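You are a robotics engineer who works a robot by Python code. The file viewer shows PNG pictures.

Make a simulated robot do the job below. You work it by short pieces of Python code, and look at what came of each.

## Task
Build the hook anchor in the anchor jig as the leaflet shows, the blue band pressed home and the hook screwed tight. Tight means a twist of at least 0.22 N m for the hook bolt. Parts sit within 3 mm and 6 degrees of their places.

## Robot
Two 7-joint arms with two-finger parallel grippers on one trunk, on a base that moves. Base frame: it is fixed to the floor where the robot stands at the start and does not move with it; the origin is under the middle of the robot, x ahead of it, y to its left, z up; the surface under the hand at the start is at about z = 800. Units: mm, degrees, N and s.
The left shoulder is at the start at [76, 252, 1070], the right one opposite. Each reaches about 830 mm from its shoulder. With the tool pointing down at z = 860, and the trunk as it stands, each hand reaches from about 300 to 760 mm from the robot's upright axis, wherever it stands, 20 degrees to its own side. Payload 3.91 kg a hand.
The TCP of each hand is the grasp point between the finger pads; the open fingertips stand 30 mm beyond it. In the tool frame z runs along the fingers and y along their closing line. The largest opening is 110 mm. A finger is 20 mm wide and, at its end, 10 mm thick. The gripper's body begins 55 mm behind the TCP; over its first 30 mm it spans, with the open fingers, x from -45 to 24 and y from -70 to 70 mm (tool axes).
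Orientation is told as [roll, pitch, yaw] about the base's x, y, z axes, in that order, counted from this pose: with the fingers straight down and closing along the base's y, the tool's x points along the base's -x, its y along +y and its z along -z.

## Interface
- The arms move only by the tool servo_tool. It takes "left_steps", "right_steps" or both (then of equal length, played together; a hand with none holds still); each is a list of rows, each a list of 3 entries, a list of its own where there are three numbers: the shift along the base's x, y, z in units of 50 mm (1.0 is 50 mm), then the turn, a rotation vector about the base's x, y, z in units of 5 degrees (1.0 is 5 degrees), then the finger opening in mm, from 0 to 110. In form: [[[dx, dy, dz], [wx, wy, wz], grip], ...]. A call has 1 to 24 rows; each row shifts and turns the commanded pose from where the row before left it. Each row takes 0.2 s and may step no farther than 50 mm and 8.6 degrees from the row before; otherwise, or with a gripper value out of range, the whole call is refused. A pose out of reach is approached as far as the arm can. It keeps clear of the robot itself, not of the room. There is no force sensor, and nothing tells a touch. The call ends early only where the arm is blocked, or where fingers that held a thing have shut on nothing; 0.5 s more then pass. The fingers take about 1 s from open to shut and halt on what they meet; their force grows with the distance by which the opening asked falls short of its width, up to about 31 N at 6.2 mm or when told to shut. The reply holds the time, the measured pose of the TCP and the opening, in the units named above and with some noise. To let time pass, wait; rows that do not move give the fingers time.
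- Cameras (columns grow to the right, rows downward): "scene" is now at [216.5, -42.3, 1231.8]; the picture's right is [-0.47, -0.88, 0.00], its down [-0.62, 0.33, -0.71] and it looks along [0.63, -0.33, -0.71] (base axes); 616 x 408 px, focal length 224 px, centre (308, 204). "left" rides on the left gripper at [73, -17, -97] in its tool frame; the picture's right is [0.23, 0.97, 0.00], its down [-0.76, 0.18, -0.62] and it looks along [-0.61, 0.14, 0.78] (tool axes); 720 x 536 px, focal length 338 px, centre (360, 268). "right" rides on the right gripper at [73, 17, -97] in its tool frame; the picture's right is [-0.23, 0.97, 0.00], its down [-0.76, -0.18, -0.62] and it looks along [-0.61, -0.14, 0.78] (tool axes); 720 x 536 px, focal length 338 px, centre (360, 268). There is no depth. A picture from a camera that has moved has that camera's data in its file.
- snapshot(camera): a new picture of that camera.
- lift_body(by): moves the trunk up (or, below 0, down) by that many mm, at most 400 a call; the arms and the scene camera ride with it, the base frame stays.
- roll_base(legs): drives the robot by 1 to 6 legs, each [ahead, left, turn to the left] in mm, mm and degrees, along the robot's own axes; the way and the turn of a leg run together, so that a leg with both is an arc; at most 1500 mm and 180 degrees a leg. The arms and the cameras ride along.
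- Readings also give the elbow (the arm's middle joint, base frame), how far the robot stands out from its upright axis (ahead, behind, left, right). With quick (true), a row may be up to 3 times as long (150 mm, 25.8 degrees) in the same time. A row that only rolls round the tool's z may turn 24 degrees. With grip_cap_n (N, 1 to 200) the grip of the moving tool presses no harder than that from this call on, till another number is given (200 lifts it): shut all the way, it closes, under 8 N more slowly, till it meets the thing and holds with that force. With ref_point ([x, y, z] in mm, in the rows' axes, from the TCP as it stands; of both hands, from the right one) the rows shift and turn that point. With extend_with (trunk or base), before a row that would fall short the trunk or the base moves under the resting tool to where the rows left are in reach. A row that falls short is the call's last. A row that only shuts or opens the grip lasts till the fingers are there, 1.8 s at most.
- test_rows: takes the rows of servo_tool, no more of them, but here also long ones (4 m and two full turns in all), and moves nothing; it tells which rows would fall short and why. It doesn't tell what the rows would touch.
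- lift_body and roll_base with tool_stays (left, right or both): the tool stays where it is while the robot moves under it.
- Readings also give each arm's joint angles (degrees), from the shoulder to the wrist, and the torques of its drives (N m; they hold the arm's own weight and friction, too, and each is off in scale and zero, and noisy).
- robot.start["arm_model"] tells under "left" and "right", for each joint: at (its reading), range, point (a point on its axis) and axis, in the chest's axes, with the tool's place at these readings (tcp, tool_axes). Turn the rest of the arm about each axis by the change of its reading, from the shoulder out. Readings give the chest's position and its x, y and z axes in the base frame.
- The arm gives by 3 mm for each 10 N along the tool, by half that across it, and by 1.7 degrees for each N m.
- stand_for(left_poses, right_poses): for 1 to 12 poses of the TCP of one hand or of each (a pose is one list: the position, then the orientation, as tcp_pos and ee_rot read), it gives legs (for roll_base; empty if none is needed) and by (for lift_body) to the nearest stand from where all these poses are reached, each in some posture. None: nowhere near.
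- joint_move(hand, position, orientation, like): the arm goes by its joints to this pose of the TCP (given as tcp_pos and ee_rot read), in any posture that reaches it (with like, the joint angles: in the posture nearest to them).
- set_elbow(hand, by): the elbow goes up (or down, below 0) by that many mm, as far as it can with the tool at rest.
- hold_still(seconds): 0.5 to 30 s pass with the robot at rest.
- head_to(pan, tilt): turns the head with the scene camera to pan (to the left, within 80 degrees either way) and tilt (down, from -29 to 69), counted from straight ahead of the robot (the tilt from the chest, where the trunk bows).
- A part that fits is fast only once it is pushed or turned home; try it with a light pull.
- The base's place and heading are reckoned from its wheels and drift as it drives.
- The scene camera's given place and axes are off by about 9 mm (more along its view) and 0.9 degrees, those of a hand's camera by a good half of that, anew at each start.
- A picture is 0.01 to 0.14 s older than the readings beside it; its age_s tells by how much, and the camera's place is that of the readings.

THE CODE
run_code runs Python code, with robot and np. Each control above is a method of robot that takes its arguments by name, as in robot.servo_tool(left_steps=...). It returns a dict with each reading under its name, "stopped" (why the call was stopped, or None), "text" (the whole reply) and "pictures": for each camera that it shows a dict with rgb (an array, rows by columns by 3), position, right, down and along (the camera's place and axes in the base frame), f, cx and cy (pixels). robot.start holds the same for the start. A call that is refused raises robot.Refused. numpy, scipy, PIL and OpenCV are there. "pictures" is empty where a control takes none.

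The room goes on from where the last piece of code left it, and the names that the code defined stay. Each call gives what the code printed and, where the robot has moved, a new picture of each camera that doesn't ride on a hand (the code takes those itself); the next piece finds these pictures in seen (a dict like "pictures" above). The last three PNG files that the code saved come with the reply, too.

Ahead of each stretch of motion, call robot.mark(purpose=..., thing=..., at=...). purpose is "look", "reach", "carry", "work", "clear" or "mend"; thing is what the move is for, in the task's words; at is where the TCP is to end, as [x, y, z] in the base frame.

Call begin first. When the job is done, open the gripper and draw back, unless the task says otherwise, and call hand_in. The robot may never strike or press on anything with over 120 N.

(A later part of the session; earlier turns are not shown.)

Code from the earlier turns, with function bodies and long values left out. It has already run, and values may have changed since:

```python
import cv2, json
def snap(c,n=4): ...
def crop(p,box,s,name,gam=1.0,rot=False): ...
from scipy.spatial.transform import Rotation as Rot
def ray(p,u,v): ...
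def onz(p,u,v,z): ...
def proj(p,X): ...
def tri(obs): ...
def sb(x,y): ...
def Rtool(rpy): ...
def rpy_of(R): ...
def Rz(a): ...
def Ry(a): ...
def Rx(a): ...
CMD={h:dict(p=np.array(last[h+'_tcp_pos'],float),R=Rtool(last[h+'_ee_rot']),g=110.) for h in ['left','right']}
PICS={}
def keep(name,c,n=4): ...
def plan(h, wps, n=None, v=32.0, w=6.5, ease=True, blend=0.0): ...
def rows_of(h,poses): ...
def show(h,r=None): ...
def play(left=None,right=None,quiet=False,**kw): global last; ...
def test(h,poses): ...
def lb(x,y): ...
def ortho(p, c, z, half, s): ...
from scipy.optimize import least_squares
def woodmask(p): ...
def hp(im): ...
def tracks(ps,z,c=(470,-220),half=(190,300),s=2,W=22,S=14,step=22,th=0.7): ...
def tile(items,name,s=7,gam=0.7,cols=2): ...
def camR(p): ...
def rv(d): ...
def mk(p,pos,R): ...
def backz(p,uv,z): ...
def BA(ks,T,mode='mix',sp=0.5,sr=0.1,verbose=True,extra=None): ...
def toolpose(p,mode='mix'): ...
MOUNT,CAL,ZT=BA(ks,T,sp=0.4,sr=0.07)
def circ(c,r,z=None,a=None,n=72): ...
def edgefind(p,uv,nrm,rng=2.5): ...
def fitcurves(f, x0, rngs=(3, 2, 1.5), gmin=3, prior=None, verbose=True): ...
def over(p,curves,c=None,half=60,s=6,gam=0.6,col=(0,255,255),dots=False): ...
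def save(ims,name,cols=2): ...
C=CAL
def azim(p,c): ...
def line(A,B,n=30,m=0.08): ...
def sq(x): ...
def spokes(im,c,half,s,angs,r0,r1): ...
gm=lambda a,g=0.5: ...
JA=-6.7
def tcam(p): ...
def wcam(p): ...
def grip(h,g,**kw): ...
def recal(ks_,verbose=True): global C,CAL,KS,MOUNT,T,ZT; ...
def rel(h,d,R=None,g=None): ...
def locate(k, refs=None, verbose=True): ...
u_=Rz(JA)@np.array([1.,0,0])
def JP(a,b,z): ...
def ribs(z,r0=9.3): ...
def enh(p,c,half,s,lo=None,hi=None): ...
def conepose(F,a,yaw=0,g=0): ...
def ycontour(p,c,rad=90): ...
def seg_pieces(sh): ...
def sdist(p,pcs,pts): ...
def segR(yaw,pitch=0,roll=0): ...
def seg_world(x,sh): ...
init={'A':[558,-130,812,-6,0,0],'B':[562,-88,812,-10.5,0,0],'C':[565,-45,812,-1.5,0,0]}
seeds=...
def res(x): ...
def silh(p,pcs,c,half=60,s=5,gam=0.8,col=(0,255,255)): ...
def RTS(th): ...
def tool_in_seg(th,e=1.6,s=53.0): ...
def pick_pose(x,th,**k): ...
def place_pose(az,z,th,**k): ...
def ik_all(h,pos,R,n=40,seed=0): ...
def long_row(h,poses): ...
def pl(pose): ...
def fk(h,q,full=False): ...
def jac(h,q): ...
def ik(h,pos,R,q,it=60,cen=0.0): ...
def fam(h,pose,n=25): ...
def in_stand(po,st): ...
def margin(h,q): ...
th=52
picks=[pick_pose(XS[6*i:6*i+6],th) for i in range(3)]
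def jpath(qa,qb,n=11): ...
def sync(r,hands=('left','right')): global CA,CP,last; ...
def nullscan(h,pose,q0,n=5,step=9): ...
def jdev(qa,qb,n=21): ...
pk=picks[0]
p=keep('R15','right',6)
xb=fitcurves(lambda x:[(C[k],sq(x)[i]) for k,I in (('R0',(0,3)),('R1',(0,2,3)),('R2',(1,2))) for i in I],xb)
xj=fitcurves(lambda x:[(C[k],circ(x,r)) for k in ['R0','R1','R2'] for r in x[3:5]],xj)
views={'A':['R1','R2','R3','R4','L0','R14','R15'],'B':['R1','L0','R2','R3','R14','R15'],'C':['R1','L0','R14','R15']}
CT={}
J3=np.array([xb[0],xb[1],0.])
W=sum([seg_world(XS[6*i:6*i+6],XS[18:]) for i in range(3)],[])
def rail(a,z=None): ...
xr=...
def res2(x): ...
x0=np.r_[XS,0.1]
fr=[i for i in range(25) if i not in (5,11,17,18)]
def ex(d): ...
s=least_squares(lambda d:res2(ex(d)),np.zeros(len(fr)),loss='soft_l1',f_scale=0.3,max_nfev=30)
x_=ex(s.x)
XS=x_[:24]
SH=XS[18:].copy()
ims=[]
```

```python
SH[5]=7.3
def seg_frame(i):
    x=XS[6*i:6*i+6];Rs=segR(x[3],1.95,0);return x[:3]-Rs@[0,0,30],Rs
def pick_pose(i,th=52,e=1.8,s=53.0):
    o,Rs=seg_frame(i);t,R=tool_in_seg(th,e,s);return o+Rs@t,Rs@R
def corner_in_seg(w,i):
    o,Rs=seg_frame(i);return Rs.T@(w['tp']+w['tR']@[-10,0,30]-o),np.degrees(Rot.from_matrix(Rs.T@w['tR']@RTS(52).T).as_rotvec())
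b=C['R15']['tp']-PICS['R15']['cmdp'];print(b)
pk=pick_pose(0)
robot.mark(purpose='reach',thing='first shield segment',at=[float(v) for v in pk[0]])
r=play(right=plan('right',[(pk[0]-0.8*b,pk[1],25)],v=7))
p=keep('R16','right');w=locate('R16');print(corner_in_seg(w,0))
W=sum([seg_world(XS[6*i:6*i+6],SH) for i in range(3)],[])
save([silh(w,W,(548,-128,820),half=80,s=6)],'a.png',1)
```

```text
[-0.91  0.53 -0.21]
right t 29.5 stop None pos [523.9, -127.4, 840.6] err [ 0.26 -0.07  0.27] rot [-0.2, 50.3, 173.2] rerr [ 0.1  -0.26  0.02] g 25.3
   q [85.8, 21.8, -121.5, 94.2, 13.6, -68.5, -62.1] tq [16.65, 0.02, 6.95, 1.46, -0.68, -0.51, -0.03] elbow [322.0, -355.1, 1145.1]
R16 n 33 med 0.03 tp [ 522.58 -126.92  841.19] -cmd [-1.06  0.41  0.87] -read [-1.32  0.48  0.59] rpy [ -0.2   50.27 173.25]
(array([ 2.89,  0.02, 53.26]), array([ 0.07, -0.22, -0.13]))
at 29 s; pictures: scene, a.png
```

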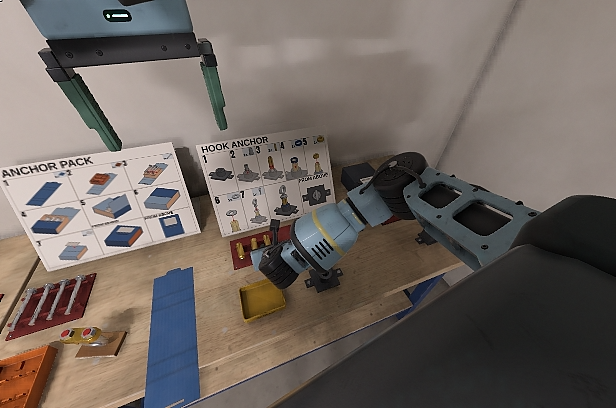

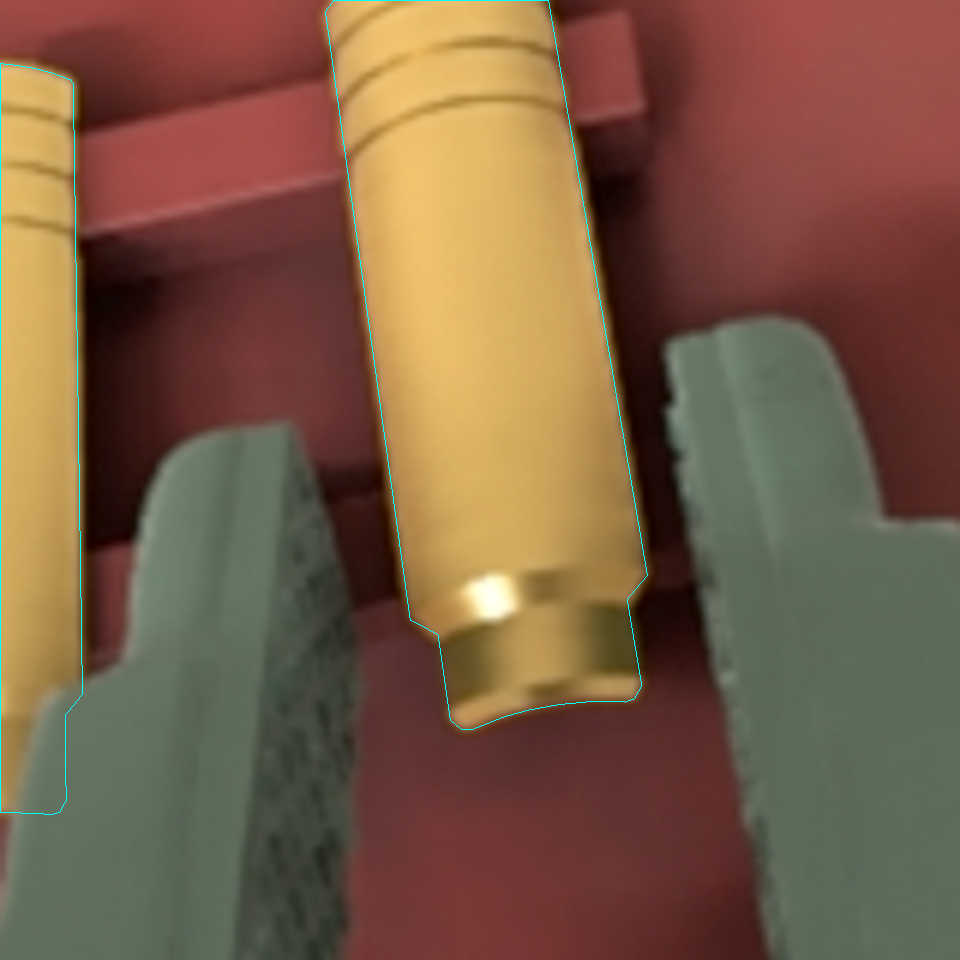

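```python
a_=rel('right',(0.3,0,-1.1))
r=play(right=[a_,(a_[0],a_[1],0)],grip_cap_n=28)
p=keep('R17','right');w=locate('R17');print(corner_in_seg(w,0))
save([silh(w,W,(552,-128,820),half=90,s=5)],'a.png',1)
```

```text
right t 30.1 stop None pos [521.9, -126.9, 839.1] err [-2.04  0.43 -0.13] rot [-0.1, 50.3, 173.3] rerr [ 0.03 -0.26  0.04] g 16.1
   q [85.7, 21.7, -121.5, 94.0, 13.6, -68.5, -62.1] tq [16.46, -0.5, 7.21, 0.96, -0.79, -0.18, -0.08] elbow [321.6, -353.1, 1145.2]
R17 n 29 med 0.02 tp [ 521.93 -126.85  839.36] -cmd [-2.01  0.48  0.14] -read [0.03 0.05 0.26] rpy [ -0.08  50.3  173.29]
(array([ 1.05, -0.03, 53.83]), array([ 0.02, -0.25, -0.05]))
at 30 s; pictures: scene, a.png
```

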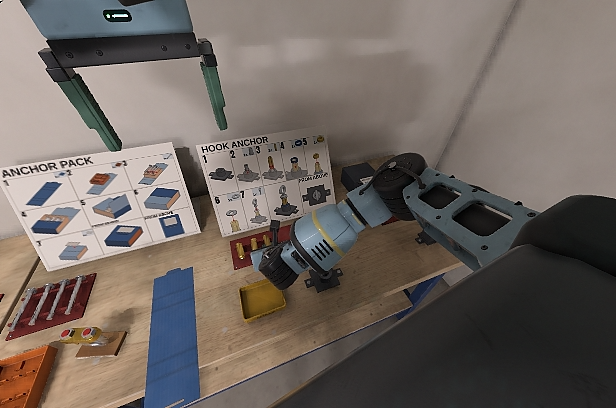

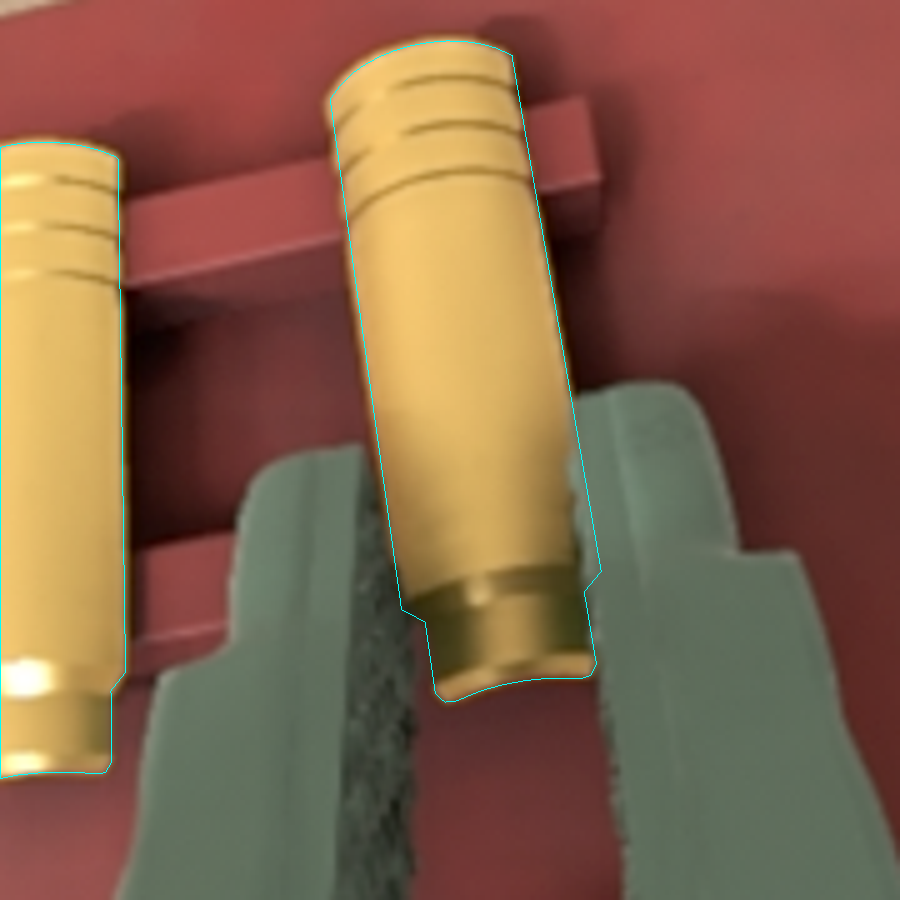

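```python
def arc(r,s,h=48,n=33):
    a=np.radians(np.linspace(-h,h,n));return np.stack([r*np.cos(a),r*np.sin(a),np.full(n,float(s))],1)
def darkfind(p,uv,nrm,rng):
    s=np.arange(-rng-1.5,rng+1.51,0.1);pts=uv[:,None,:]+nrm[:,None,:]*s[None,:,None]-0.5
    im=np.log(p['rgb'][...,:2].astype(np.float32).mean(2)+8)*100
    pr=cv2.remap(im,pts[...,0].astype(np.float32),pts[...,1].astype(np.float32),cv2.INTER_CUBIC)
    g=(pr[:,30:]+pr[:,:-30])/2-pr[:,15:-15];ss=s[15:-15];j=g.argmax(1)
    return uv+nrm*ss[j][:,None],g.max(1),(j>0)&(j<len(ss)-1)
def fit2(f,x0,prior,rngs=(3,2,1.5),gmin=3,verbose=True):
    x=np.array(x0,float)
    for rng in rngs:
        E=[]
        for p,X,kind in f(x):
            uv=proj(p,X);t=np.gradient(uv,axis=0);t/=np.linalg.norm(t,axis=1)[:,None];n=np.stack([t[:,1],-t[:,0]],1)
            e,g,ok=(darkfind if kind=='d' else edgefind)(p,uv,n,rng);E.append((e,n,ok&(g>gmin)))
        def rs(y): return np.r_[np.concatenate([((proj(p,X)-e)*n).sum(1)[ok] for (p,X,_),(e,n,ok) in zip(f(y),E)])]
        def res(y):
            r=rs(y)/0.5;return np.r_[np.sign(r)*np.sqrt(np.log1p(r*r)),(y-np.array(x0))/np.array(prior)]
        s=least_squares(lambda d:res(x+d),np.zeros(len(x)));x=x+s.x
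    if verbose: print('fit',x,'med',np.median(np.abs(rs(x))).round(2),'n',[int(e[2].sum()) for e in E])
    return x
def segcurves(m):
    h=np.radians(m[4]);c,sn=11*np.cos(h),11*np.sin(h)
    return [(arc(10.8,m[0]),'e')]+[(arc(10.8,s),'d') for s in m[1:4]]+[(line((c,sg*sn,17),(c,sg*sn,35)),'e') for sg in (-1,1)]+[(line((c,sg*sn,.5),(c,sg*sn,4),8),'e') for sg in (-1,1)]
o,Rs=seg_frame(0)
SM=fit2(lambda m:[(CAL[k],X@Rs.T+o,kd) for k in ['R15','R16','R17','R2'] for X,kd in segcurves(m)],[0.2,4.5,9.3,14,56],[3,3,3,3,5],rngs=(3,2,1.5))
def inhand(w,i):
    o,Rs=seg_frame(i);return w['tR'].T@(o-w['tp']),w['tR'].T@Rs
PIV=np.array([6.3,0,51.5])
def adj(H,x):
    o,R=H;R2=R@rv(x[:3]);return o+R@(PIV+x[3:6])-R2@PIV,R2
def fit_inhand(p,H,rngs=(3,2,1.5),x0=None):
    t=tcam(p)
    def f(x):
        o,R=adj(H,x);return [(t,X@R.T+o,kd) for X,kd in segcurves(SM)]
    x=fit2(f,np.zeros(6) if x0 is None else x0,[1.5,4,1.0,.1,.15,.1],rngs=rngs);return adj(H,x)
def show_inhand(p,H,half=90,s=5):
    o,R=H;return silh(tcam(p),[X@R.T+o for X in seg_pieces(SH)],o+R@[8,0,25],half=half,s=s)
H0=inhand(CAL['R17'],0);H1=fit_inhand(PICS['R17'],H0)
robot.mark(purpose='carry',thing='first shield segment',at=[float(v) for v in place_pose(53.3,812,52)[0]])
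r=play(right=plan('right',[rel('right',(-3,0,14)),rel('right',(-12,-4,40))],v=14,blend=0.5))
p=keep('R18','right');H2=fit_inhand(p,H1)
save([show_inhand(PICS['R17'],H1),show_inhand(p,H2)],'a.png')
```

```text
fit [-0.18  4.13  9.12 14.11 57.59] med 0.2 n [33, 33, 33, 33, 30, 30, 8, 8, 33, 33, 33, 33, 30, 30, 8, 8, 33, 29, 28, 33, 30, 30, 8, 8, 33, 33, 33, 33, 30, 30, 8, 8]
fit [ 0.42 -0.06 -0.43  0.01 -0.04  0.01] med 0.1 n [33, 28, 28, 33, 30, 30, 8, 8]
right t 31.5 stop None pos [511.2, -130.1, 878.3] err [-0.74  1.23 -0.93] rot [-0.2, 50.3, 173.3] rerr [ 0.1  -0.26  0.12] g 16.1
   q [89.6, 25.0, -120.3, 102.3, 15.9, -72.5, -63.7] tq [17.75, 1.06, 7.77, 2.29, -0.68, -0.64, -0.1] elbow [321.6, -367.0, 1167.2]
fit [ 0.07  0.28  1.37  0.01  0.13 -0.09] med 0.1 n [32, 30, 31, 33, 30, 30, 7, 8]
at 32 s; pictures: scene, a.png
```

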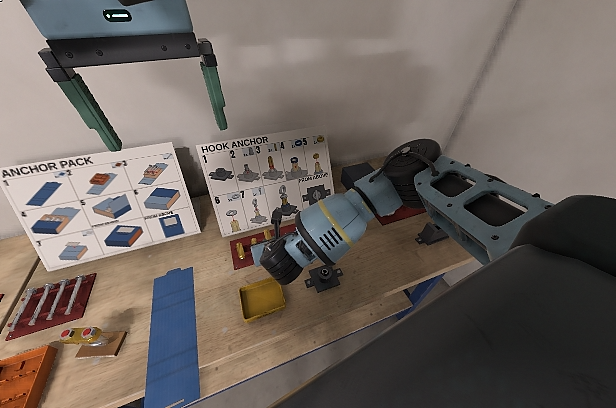

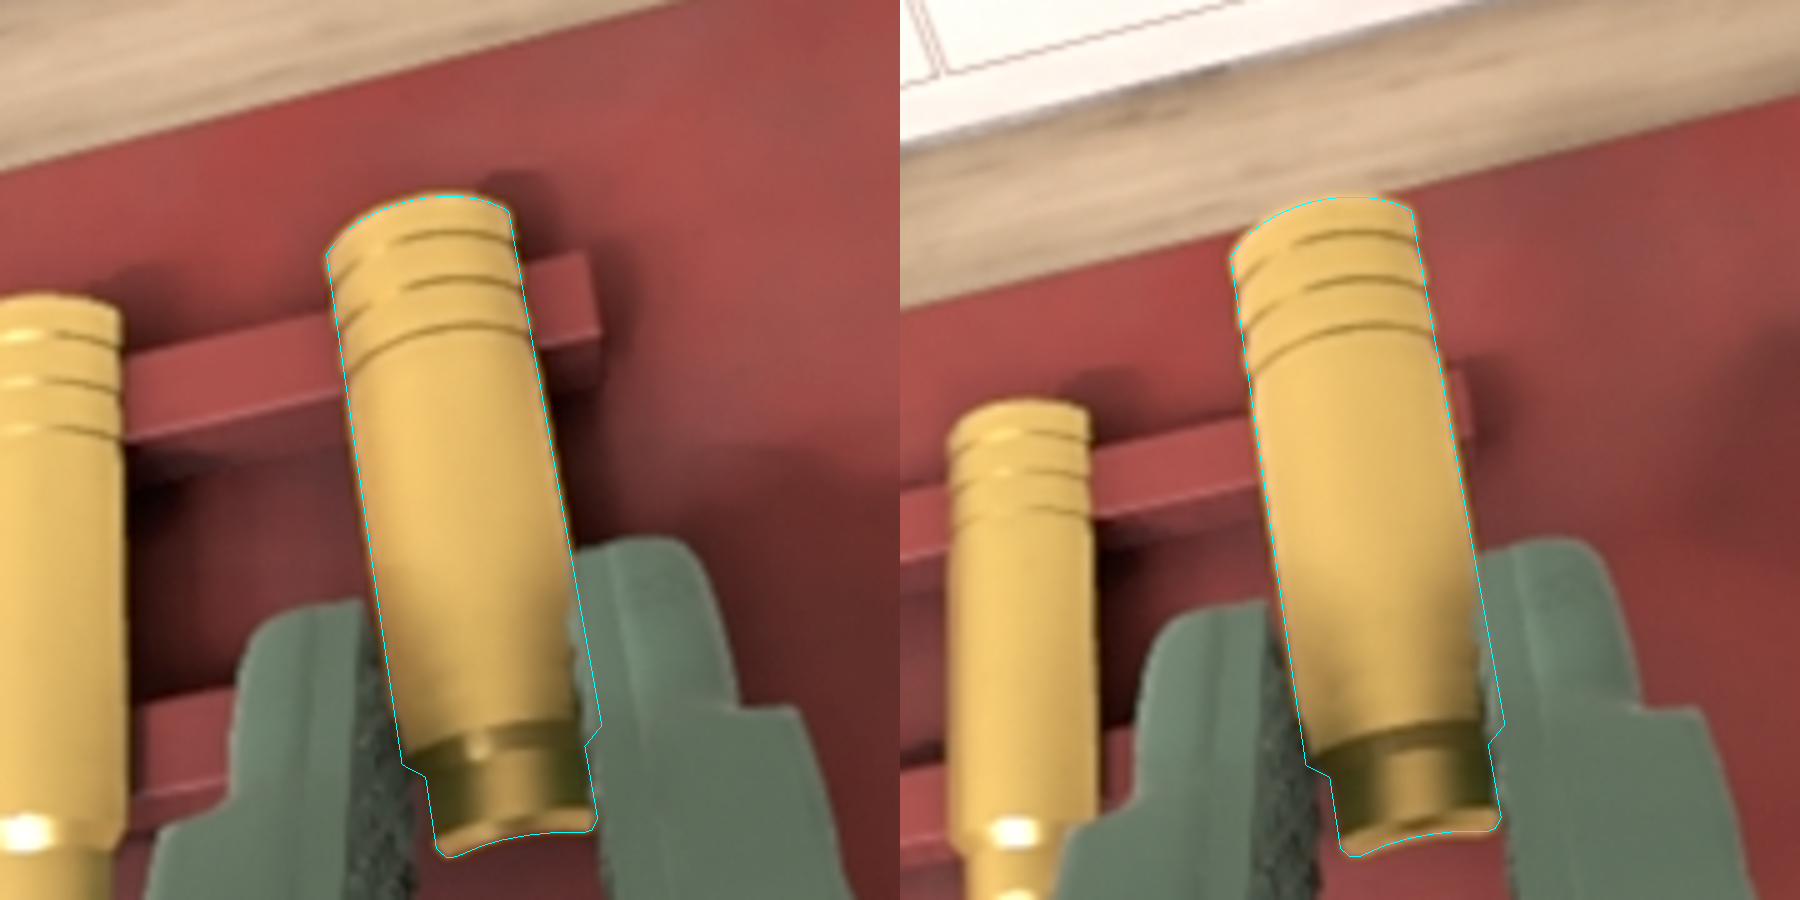

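```python
def fit_inhand(p,H,rngs=(3,2,1.5),x0=None,sel=None):
    t=tcam(p)
    def f(x):
        o,R=adj(H,x);cv=segcurves(SM);return [(t,X@R.T+o,kd) for X,kd in (cv if sel is None else [cv[i] for i in sel])]
    x=fit2(f,np.zeros(6) if x0 is None else x0,[1.5,4,0.3,.1,.15,.1],rngs=rngs);return adj(H,x)
def hold_pose(H,az,z,de=0,dt=0,lean=0,g=0,bias=(0,0,0)):
    Rs=Rz(az)@Ry(lean);o=np.r_[xb[:2],z]+Rz(az)@[de,dt,0];R=Rs@H[1].T;return (o-R@H[0]-np.array(bias),R,g)
def seg_in_jig(w,H,az):
    o=w['tp']+w['tR']@H[0];R=w['tR']@H[1];Rl=Rz(-az)@R;ol=Rz(-az)@(o-np.r_[xb[:2],0])
    return ol+Rl@[7,0,0]-[7,0,0],np.degrees(Rot.from_matrix(Rl).as_rotvec())
def clearance(path,H=None):
    pts={'tip':[0,0,30],'cam':[100,15,-105],'bodyL':[-45,70,-55],'bodyR':[-45,-70,-55]}
    if H is not None: pts['foot']=H[0]+H[1]@[9,0,0]
    for n,x in pts.items():
        Q=np.array([p+R@x for p,R,g in path]);print(n,'lowest',Q[Q[:,2].argmin()].round(),end='; ')
    print(len(path),'rows')
H=fit_inhand(PICS['R18'],H0)
az=JA+60
path=plan('right',[hold_pose(H,az,862,de=4),hold_pose(H,az,839.5,de=0.3)],v=16,w=7.8,blend=1.0)
clearance(path,H);msg=test('right',path[:24]);print(msg)
if 'every row' in msg:
    r=play(right=path)
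    p=keep('R19','right',6);w=locate('R19');H=fit_inhand(p,H0);print(seg_in_jig(w,H,az))
    save([show_inhand(p,H,half=80),over(w,[circ(xb,5.65,ZT+38),circ(xb,7.6,ZT+38),circ(xb,12,ZT+32),circ(xb,20,ZT+31)]+ribs(ZT+30),half=50,s=8,dots=True)],'a.png');crop(p,(0,0,720,536),1.5,'b.png',0.8)
```

```text
fit [ 0.4   0.21  0.2   0.01  0.11 -0.09] med 0.11 n [33, 31, 32, 33, 30, 30, 7, 8]
tip lowest [ 529. -137.  861.]; cam lowest [ 495. -109.  934.]; bodyL lowest [ 431. -198.  888.]; bodyR lowest [443. -59. 884.]; foot lowest [ 386. -229.  840.]; 16 rows
every row is in reach
right t 35.1 stop None pos [396.1, -213.8, 911.2] err [-0.61  0.42  0.1 ] rot [0.7, -37.5, -127.3] rerr [-0.08 -0.17  0.08] g 16.1
   q [101.9, 20.2, -124.3, 88.3, 100.1, -92.7, -168.0] tq [19.15, 0.07, 7.29, -0.11, -0.02, -0.69, 0.0] elbow [339.2, -343.3, 1232.1]
R19 n 229 med 0.03 tp [ 395.93 -213.27  910.69] -cmd [-0.78  0.95 -0.41] -read [-0.17  0.53 -0.51] rpy [   0.78  -37.49 -127.3 ]
fit [-0.06  0.37  0.25 -0.    0.06 -0.13] med 0.3 n [31, 33, 20, 33, 30, 30, 8, 8]
(array([  0.49,   0.38, 839.04]), array([-0.7 ,  0.12,  0.17]))
at 35 s; pictures: scene, a.png, b.png
```

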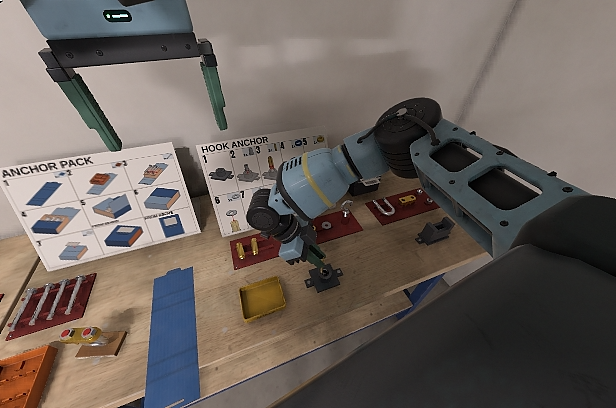

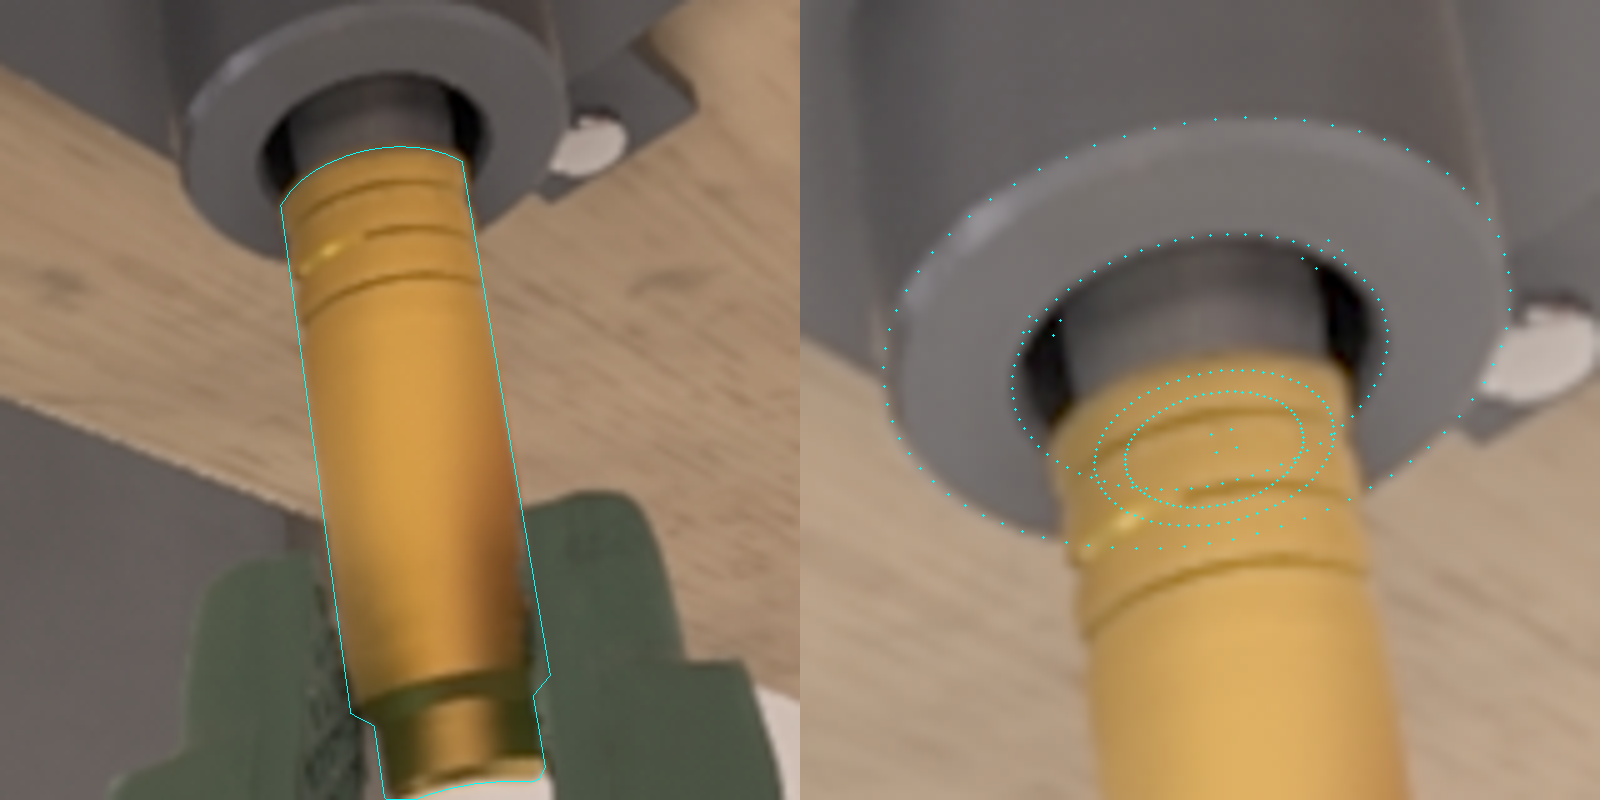

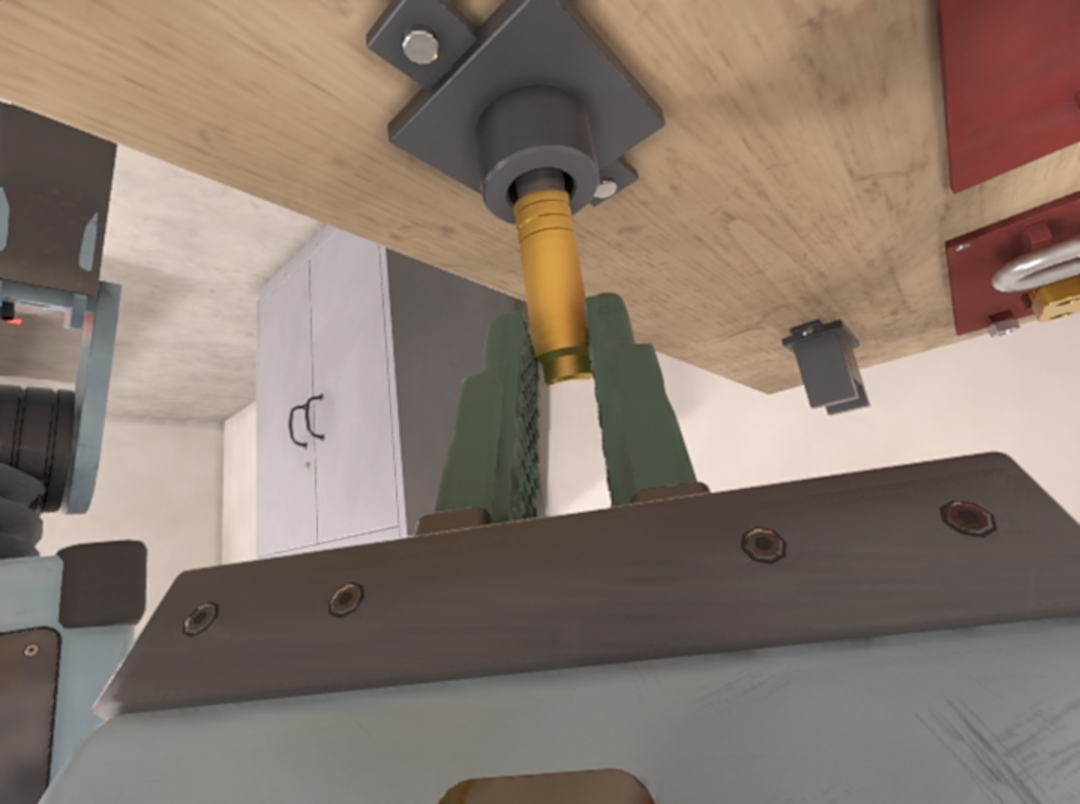

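```python
def dj(az,de,dt,dz): return Rz(az)@np.array([de,dt,dz],float)
r=play(right=[rel('right',dj(az,-0.4,-0.25,-1.5)),rel('right',dj(az,-0.7,-0.25,-4.5)),rel('right',dj(az,-0.7,-0.25,-7)),rel('right',dj(az,-0.65,-0.25,-9)),rel('right',dj(az,-0.55,-0.25,-11)),rel('right',dj(az,-0.5,-0.25,-12))])
p=keep('R20','right',6);w=locate('R20');H=fit_inhand(p,H0,sel=[2,3,4,5]);print(seg_in_jig(w,H,az))
tile([(PICS[k],(320,85,410,205)) for k in ['R18','R19','R20']],'a.png',6,0.7,3)
```

```text
right t 36.6 stop None pos [395.6, -214.7, 897.4] err [-1.01  0.07 -1.7 ] rot [0.7, -37.4, -127.3] rerr [ 0.   -0.23  0.08] g 16.1
   q [100.4, 19.9, -124.5, 87.1, 99.1, -91.9, -168.2] tq [18.68, 0.58, 6.93, 0.16, 0.01, -0.72, 0.03] elbow [337.9, -342.5, 1223.3]
R20 n 221 med 0.05 tp [ 396.03 -213.65  899.12] -cmd [-0.58  1.12  0.02] -read [0.43 1.05 1.72] rpy [   0.89  -37.41 -127.39]
fit [-0.5   0.45  0.05  0.01 -0.02 -0.07] med 0.24 n [22, 33, 19, 30]
(array([  0.29,  -0.51, 827.5 ]), array([-1.23,  0.12, -0.05]))
at 37 s; pictures: scene, a.png
```

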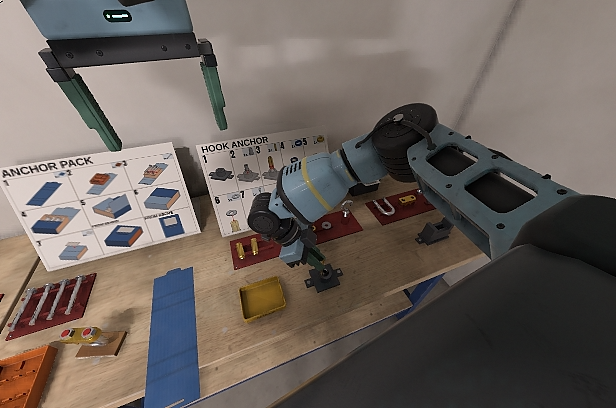

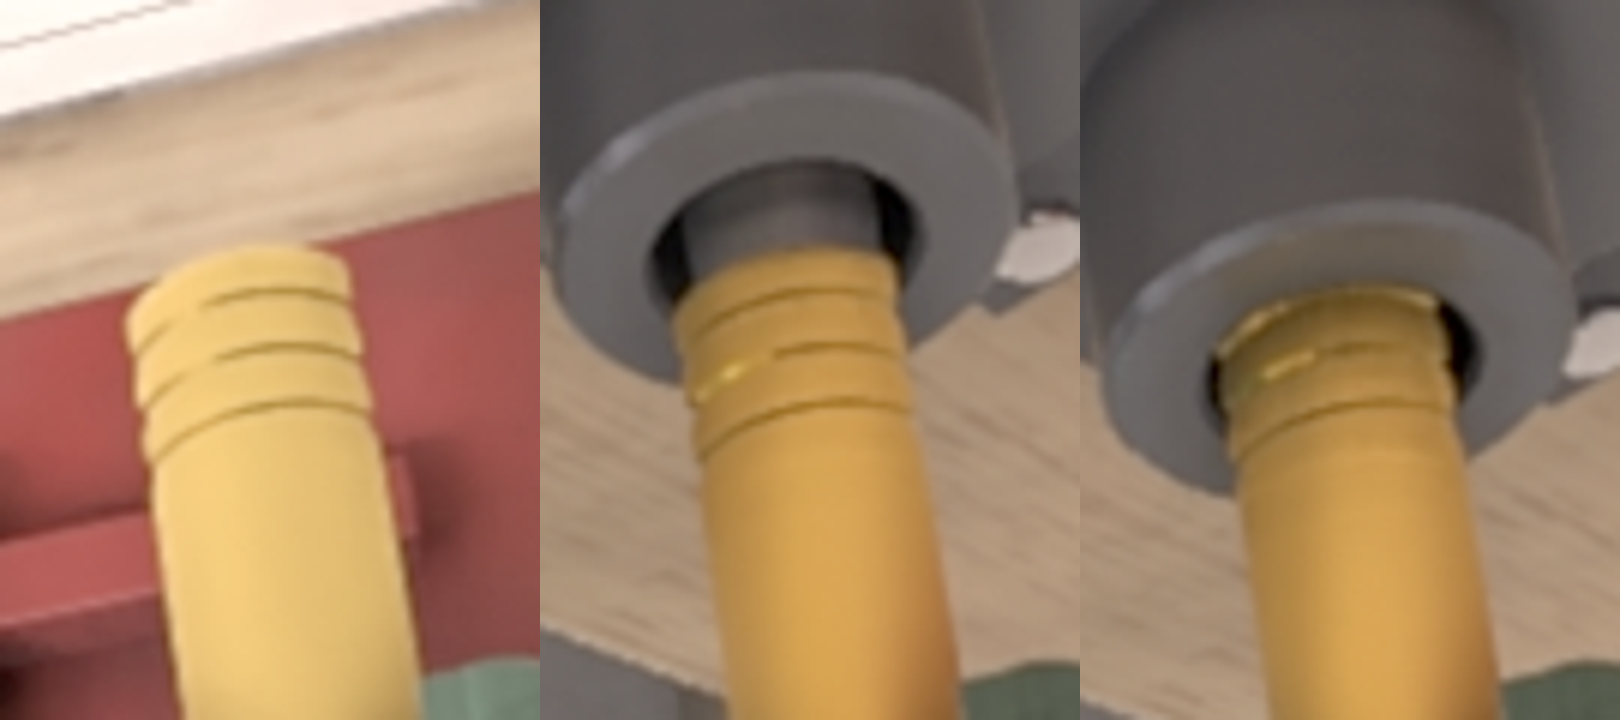

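```python
def grasp_in_jig(w,H,az): return Rz(-az)@(w['tp']+w['tR']@(H[0]+H[1]@PIV)-np.r_[xb[:2],0])-PIV
r=play(right=plan('right',[rel('right',dj(az,-0.3,-0.45,-5)),rel('right',dj(az,-0.3,-0.5,-15.5))],v=3.5))
p=keep('R21','right',6);w=locate('R21');print(grasp_in_jig(w,H,az))
tile([(PICS[k],(310,85,430,275)) for k in ['R20','R21']],'a.png',5,0.7,2)
```

```text
right t 38.0 stop None pos [396.9, -214.0, 884.8] err [0.07 1.31 1.2 ] rot [0.7, -37.4, -127.3] rerr [ 0.   -0.23  0.08] g 16.1
   q [97.2, 20.1, -122.4, 85.3, 96.4, -92.8, -168.4] tq [18.07, -0.12, 6.61, 0.12, -0.08, -0.71, -0.05] elbow [338.5, -344.9, 1206.8]
R21 n 229 med 0.05 tp [ 396.32 -214.47  884.39] -cmd [-0.51  0.83  0.79] -read [-0.58 -0.47 -0.41] rpy [   0.83  -37.38 -127.39]
[ -0.09  -0.1  812.75]
at 38 s; pictures: scene, a.png
```

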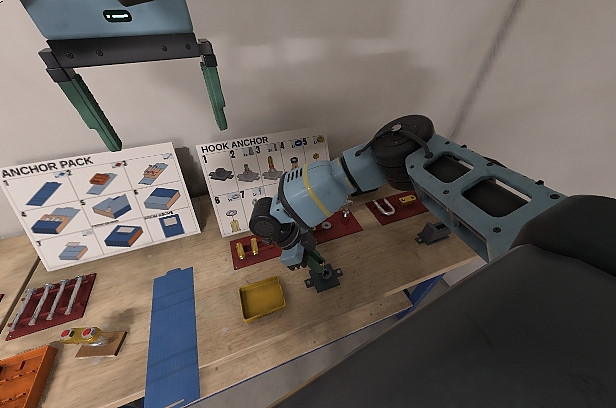

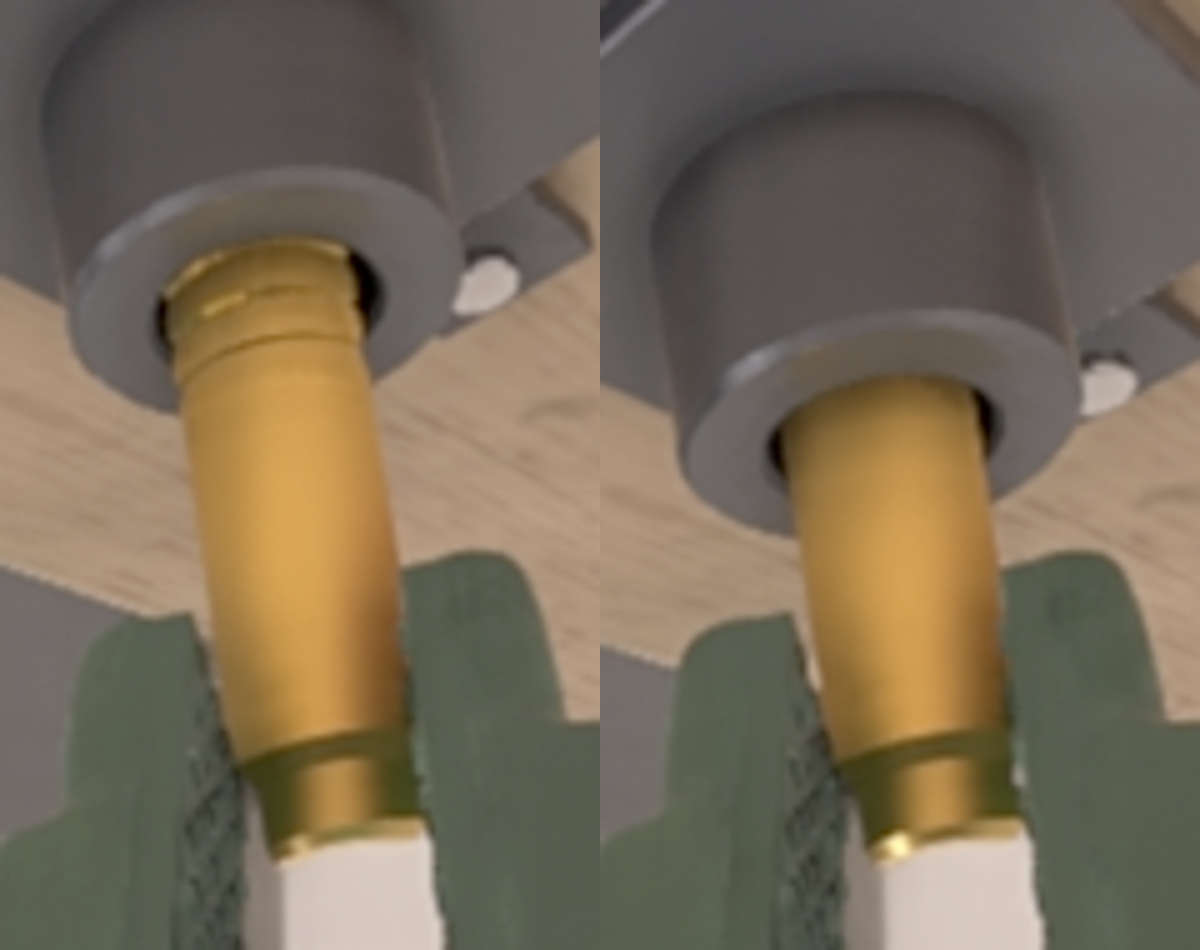

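```python
robot.mark(purpose='clear',thing='first shield segment',at=[float(v) for v in CMD['right']['p']+dj(az,18,0,30)])
a_=rel('right',(0,0,-0.7))
r=play(right=[a_,(a_[0],a_[1],30)])
p=keep('R22','right',6);w=locate('R22')
def seated(az,z=None): return [X@Rz(az).T+np.r_[xb[:2],ZT+12 if z is None else z] for X in seg_pieces(SH)]
save([silh(w,seated(az),JP(0,0,850),half=75,s=6)],'a.png',1)
```

```text
right t 38.7 stop None pos [397.0, -214.0, 883.1] err [0.17 1.31 0.2 ] rot [0.7, -37.4, -127.3] rerr [ 0.   -0.23  0.08] g 30.2
   q [97.1, 20.1, -122.5, 85.2, 96.4, -92.7, -168.4] tq [18.47, 0.25, 6.74, 0.32, 0.02, -0.78, -0.04] elbow [338.1, -341.4, 1204.5]
R22 n 203 med 0.04 tp [ 396.1  -214.03  882.75] -cmd [-0.73  1.28 -0.15] -read [-0.9  -0.03 -0.35] rpy [   0.9   -37.36 -127.39]
at 39 s; pictures: scene, a.png
```

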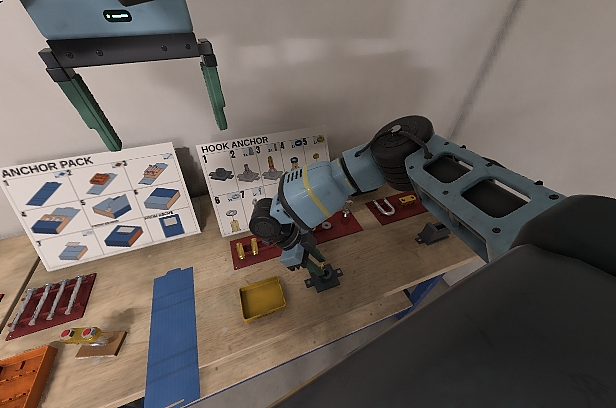

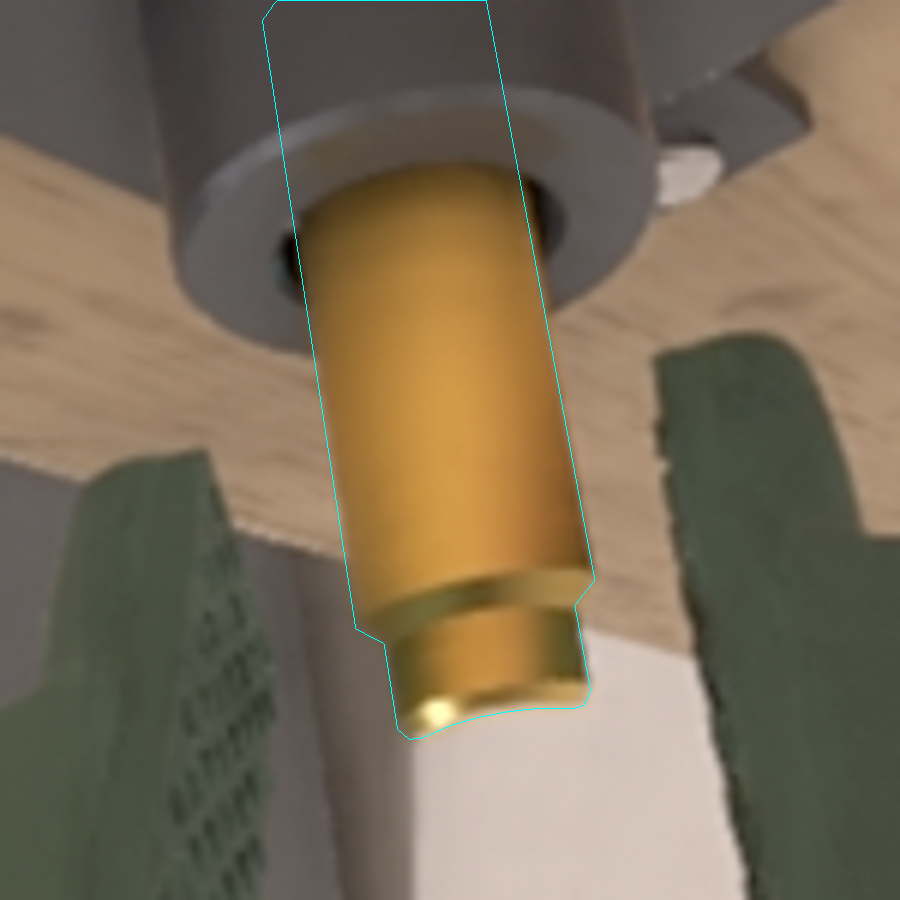

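```python
def pick_pose2(i,yaw,e,s):
    o,Rs=seg_frame(i);Rh=segR(yaw,1.95,0)@RTS(52);return o+Rs@[e,0,51.5]+segR(yaw,1.95,0)@[0,0,s-51.5]-Rh@[-10,0,30],Rh
pk=pick_pose2(1,-7.5,1.3,53.4)
b=np.array([-1.0,0.45,0.3])
robot.mark(purpose='reach',thing='second shield segment',at=[float(v) for v in pk[0]])
path=plan('right',[rel('right',dj(az,20,0,24)),(pk[0]+[-20,0,48],pk[1],29),(pk[0]-b+[-5,0,14],pk[1],29)],v=20,w=8,blend=0.8)
clearance(path);msg=test('right',path[:24]);print(msg)
if 'every row' in msg:
    r=play(right=path)
    p=keep('R23','right');w=locate('R23');print(corner_in_seg(w,1))
    W=sum([seg_world(XS[6*i:6*i+6],SH) for i in (1,2)],[])
    save([silh(w,W,(552,-88,820),half=90,s=5)],'a.png',1)
```

```text
tip lowest [546. -87. 834.]; cam lowest [ 499. -105.  913.]; bodyL lowest [ 444. -144.  854.]; bodyR lowest [462.  -5. 854.]; 18 rows
every row is in reach
right t 42.8 stop None pos [522.5, -81.2, 852.6] err [-0.85  2.3  -0.85] rot [-0.3, 50.3, 172.0] rerr [ 0.16 -0.27 -0.27] g 30.2
   q [84.5, 16.3, -117.4, 91.8, 16.7, -72.9, -64.3] tq [17.21, 0.35, 7.28, 1.68, -0.8, -0.42, -0.02] elbow [326.8, -321.0, 1137.9]
R23 n 36 med 0.03 tp [521.92 -81.79 852.68] -cmd [-1.43  1.71 -0.77] -read [-0.58 -0.59  0.08] rpy [ -0.24  50.31 172.18]
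(array([14.12,  0.09, 59.29]), array([ 3.65, -0.25, -0.04]))
at 43 s; pictures: scene, a.png
```

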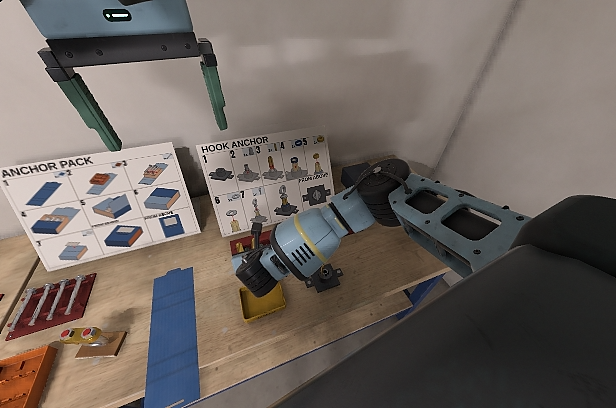

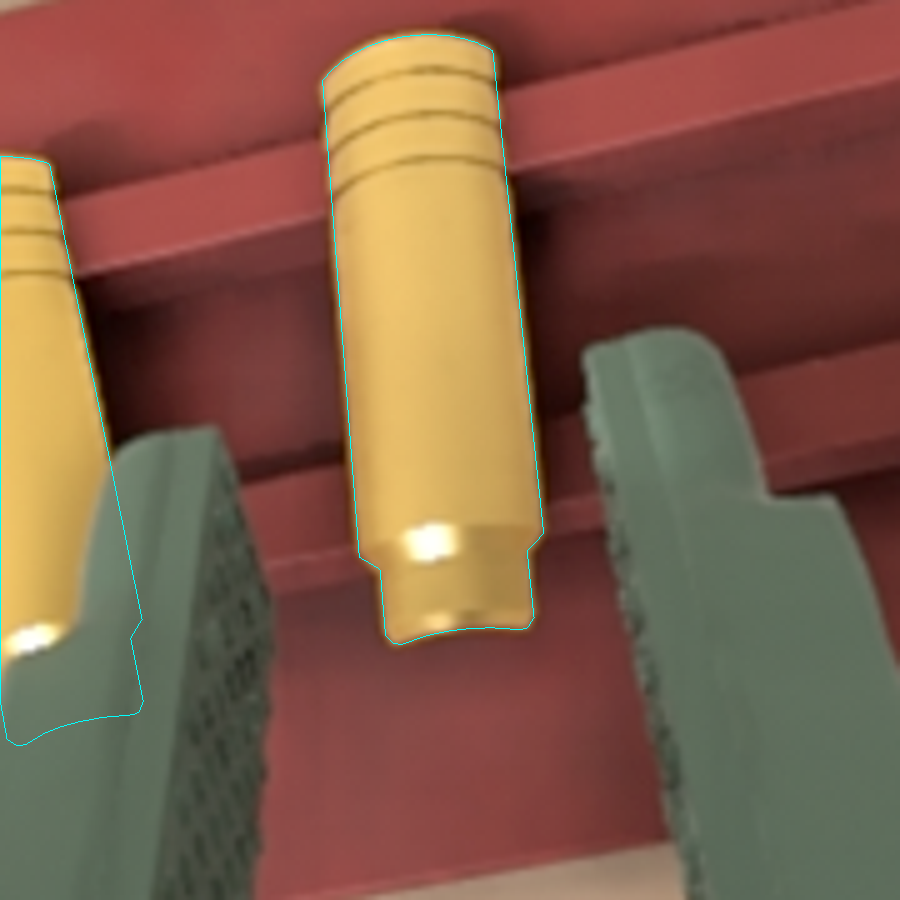

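```python
b=np.array([-1.3,1.2,0.5])
r=play(right=plan('right',[(pk[0]-b,pk[1],25)],v=6))
p=keep('R24','right');w=locate('R24');cc=corner_in_seg(w,1);print(cc)
start=cc[0][2]-(6.33-cc[0][0])/1.28;print('contact from',start)
if start<50.3 and abs(cc[0][1])<0.9:
    r=grip('right',0,grip_cap_n=26)
    p=keep('R25','right');w=locate('R25');print(corner_in_seg(w,1))
    H0=inhand(w,1);H=fit_inhand(p,H0,rngs=(5,3,2,1.5))
    save([silh(w,W,(552,-88,820),half=90,s=5),show_inhand(p,H)],'a.png',2)
```

```text
right t 43.8 stop None pos [528.4, -82.4, 839.3] err [-0.25  1.85  0.05] rot [-0.4, 50.4, 172.0] rerr [ 0.21 -0.38 -0.19] g 24.7
   q [83.1, 15.5, -117.7, 88.7, 15.7, -71.1, -64.1] tq [16.28, -1.14, 6.75, 1.28, -0.74, -0.13, -0.02] elbow [324.1, -317.8, 1128.3]
R24 n 29 med 0.03 tp [526.7  -82.7  839.35] -cmd [-1.96  1.55  0.11] -read [-1.7  -0.3   0.05] rpy [ -0.3   50.36 172.16]
(array([ 0.98,  0.16, 53.96]), array([ 3.67, -0.3 , -0.08]))
contact from 49.774642427040895
right t 44.6 stop None pos [526.6, -82.9, 838.9] err [-2.05  1.35 -0.35] rot [-0.2, 50.4, 172.4] rerr [ 0.08 -0.36  0.05] g 16.8
   q [83.1, 15.5, -117.8, 88.8, 15.7, -71.0, -64.2] tq [16.28, 1.0, 6.36, 0.93, -0.67, -0.37, -0.01] elbow [325.5, -316.8, 1126.8]
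R25 n 28 med 0.03 tp [526.37 -82.05 838.84] -cmd [-2.29  2.19 -0.41] -read [-0.23  0.85 -0.06] rpy [ -0.14  50.36 172.46]
(array([ 0.45,  0.73, 54.39]), array([ 3.85, -0.31,  0.03]))
fit [-0.36 -1.03 -0.05  0.06  0.63 -0.02] med 0.1 n [33, 33, 33, 33, 30, 30, 8, 7]
at 45 s; pictures: scene, a.png
```

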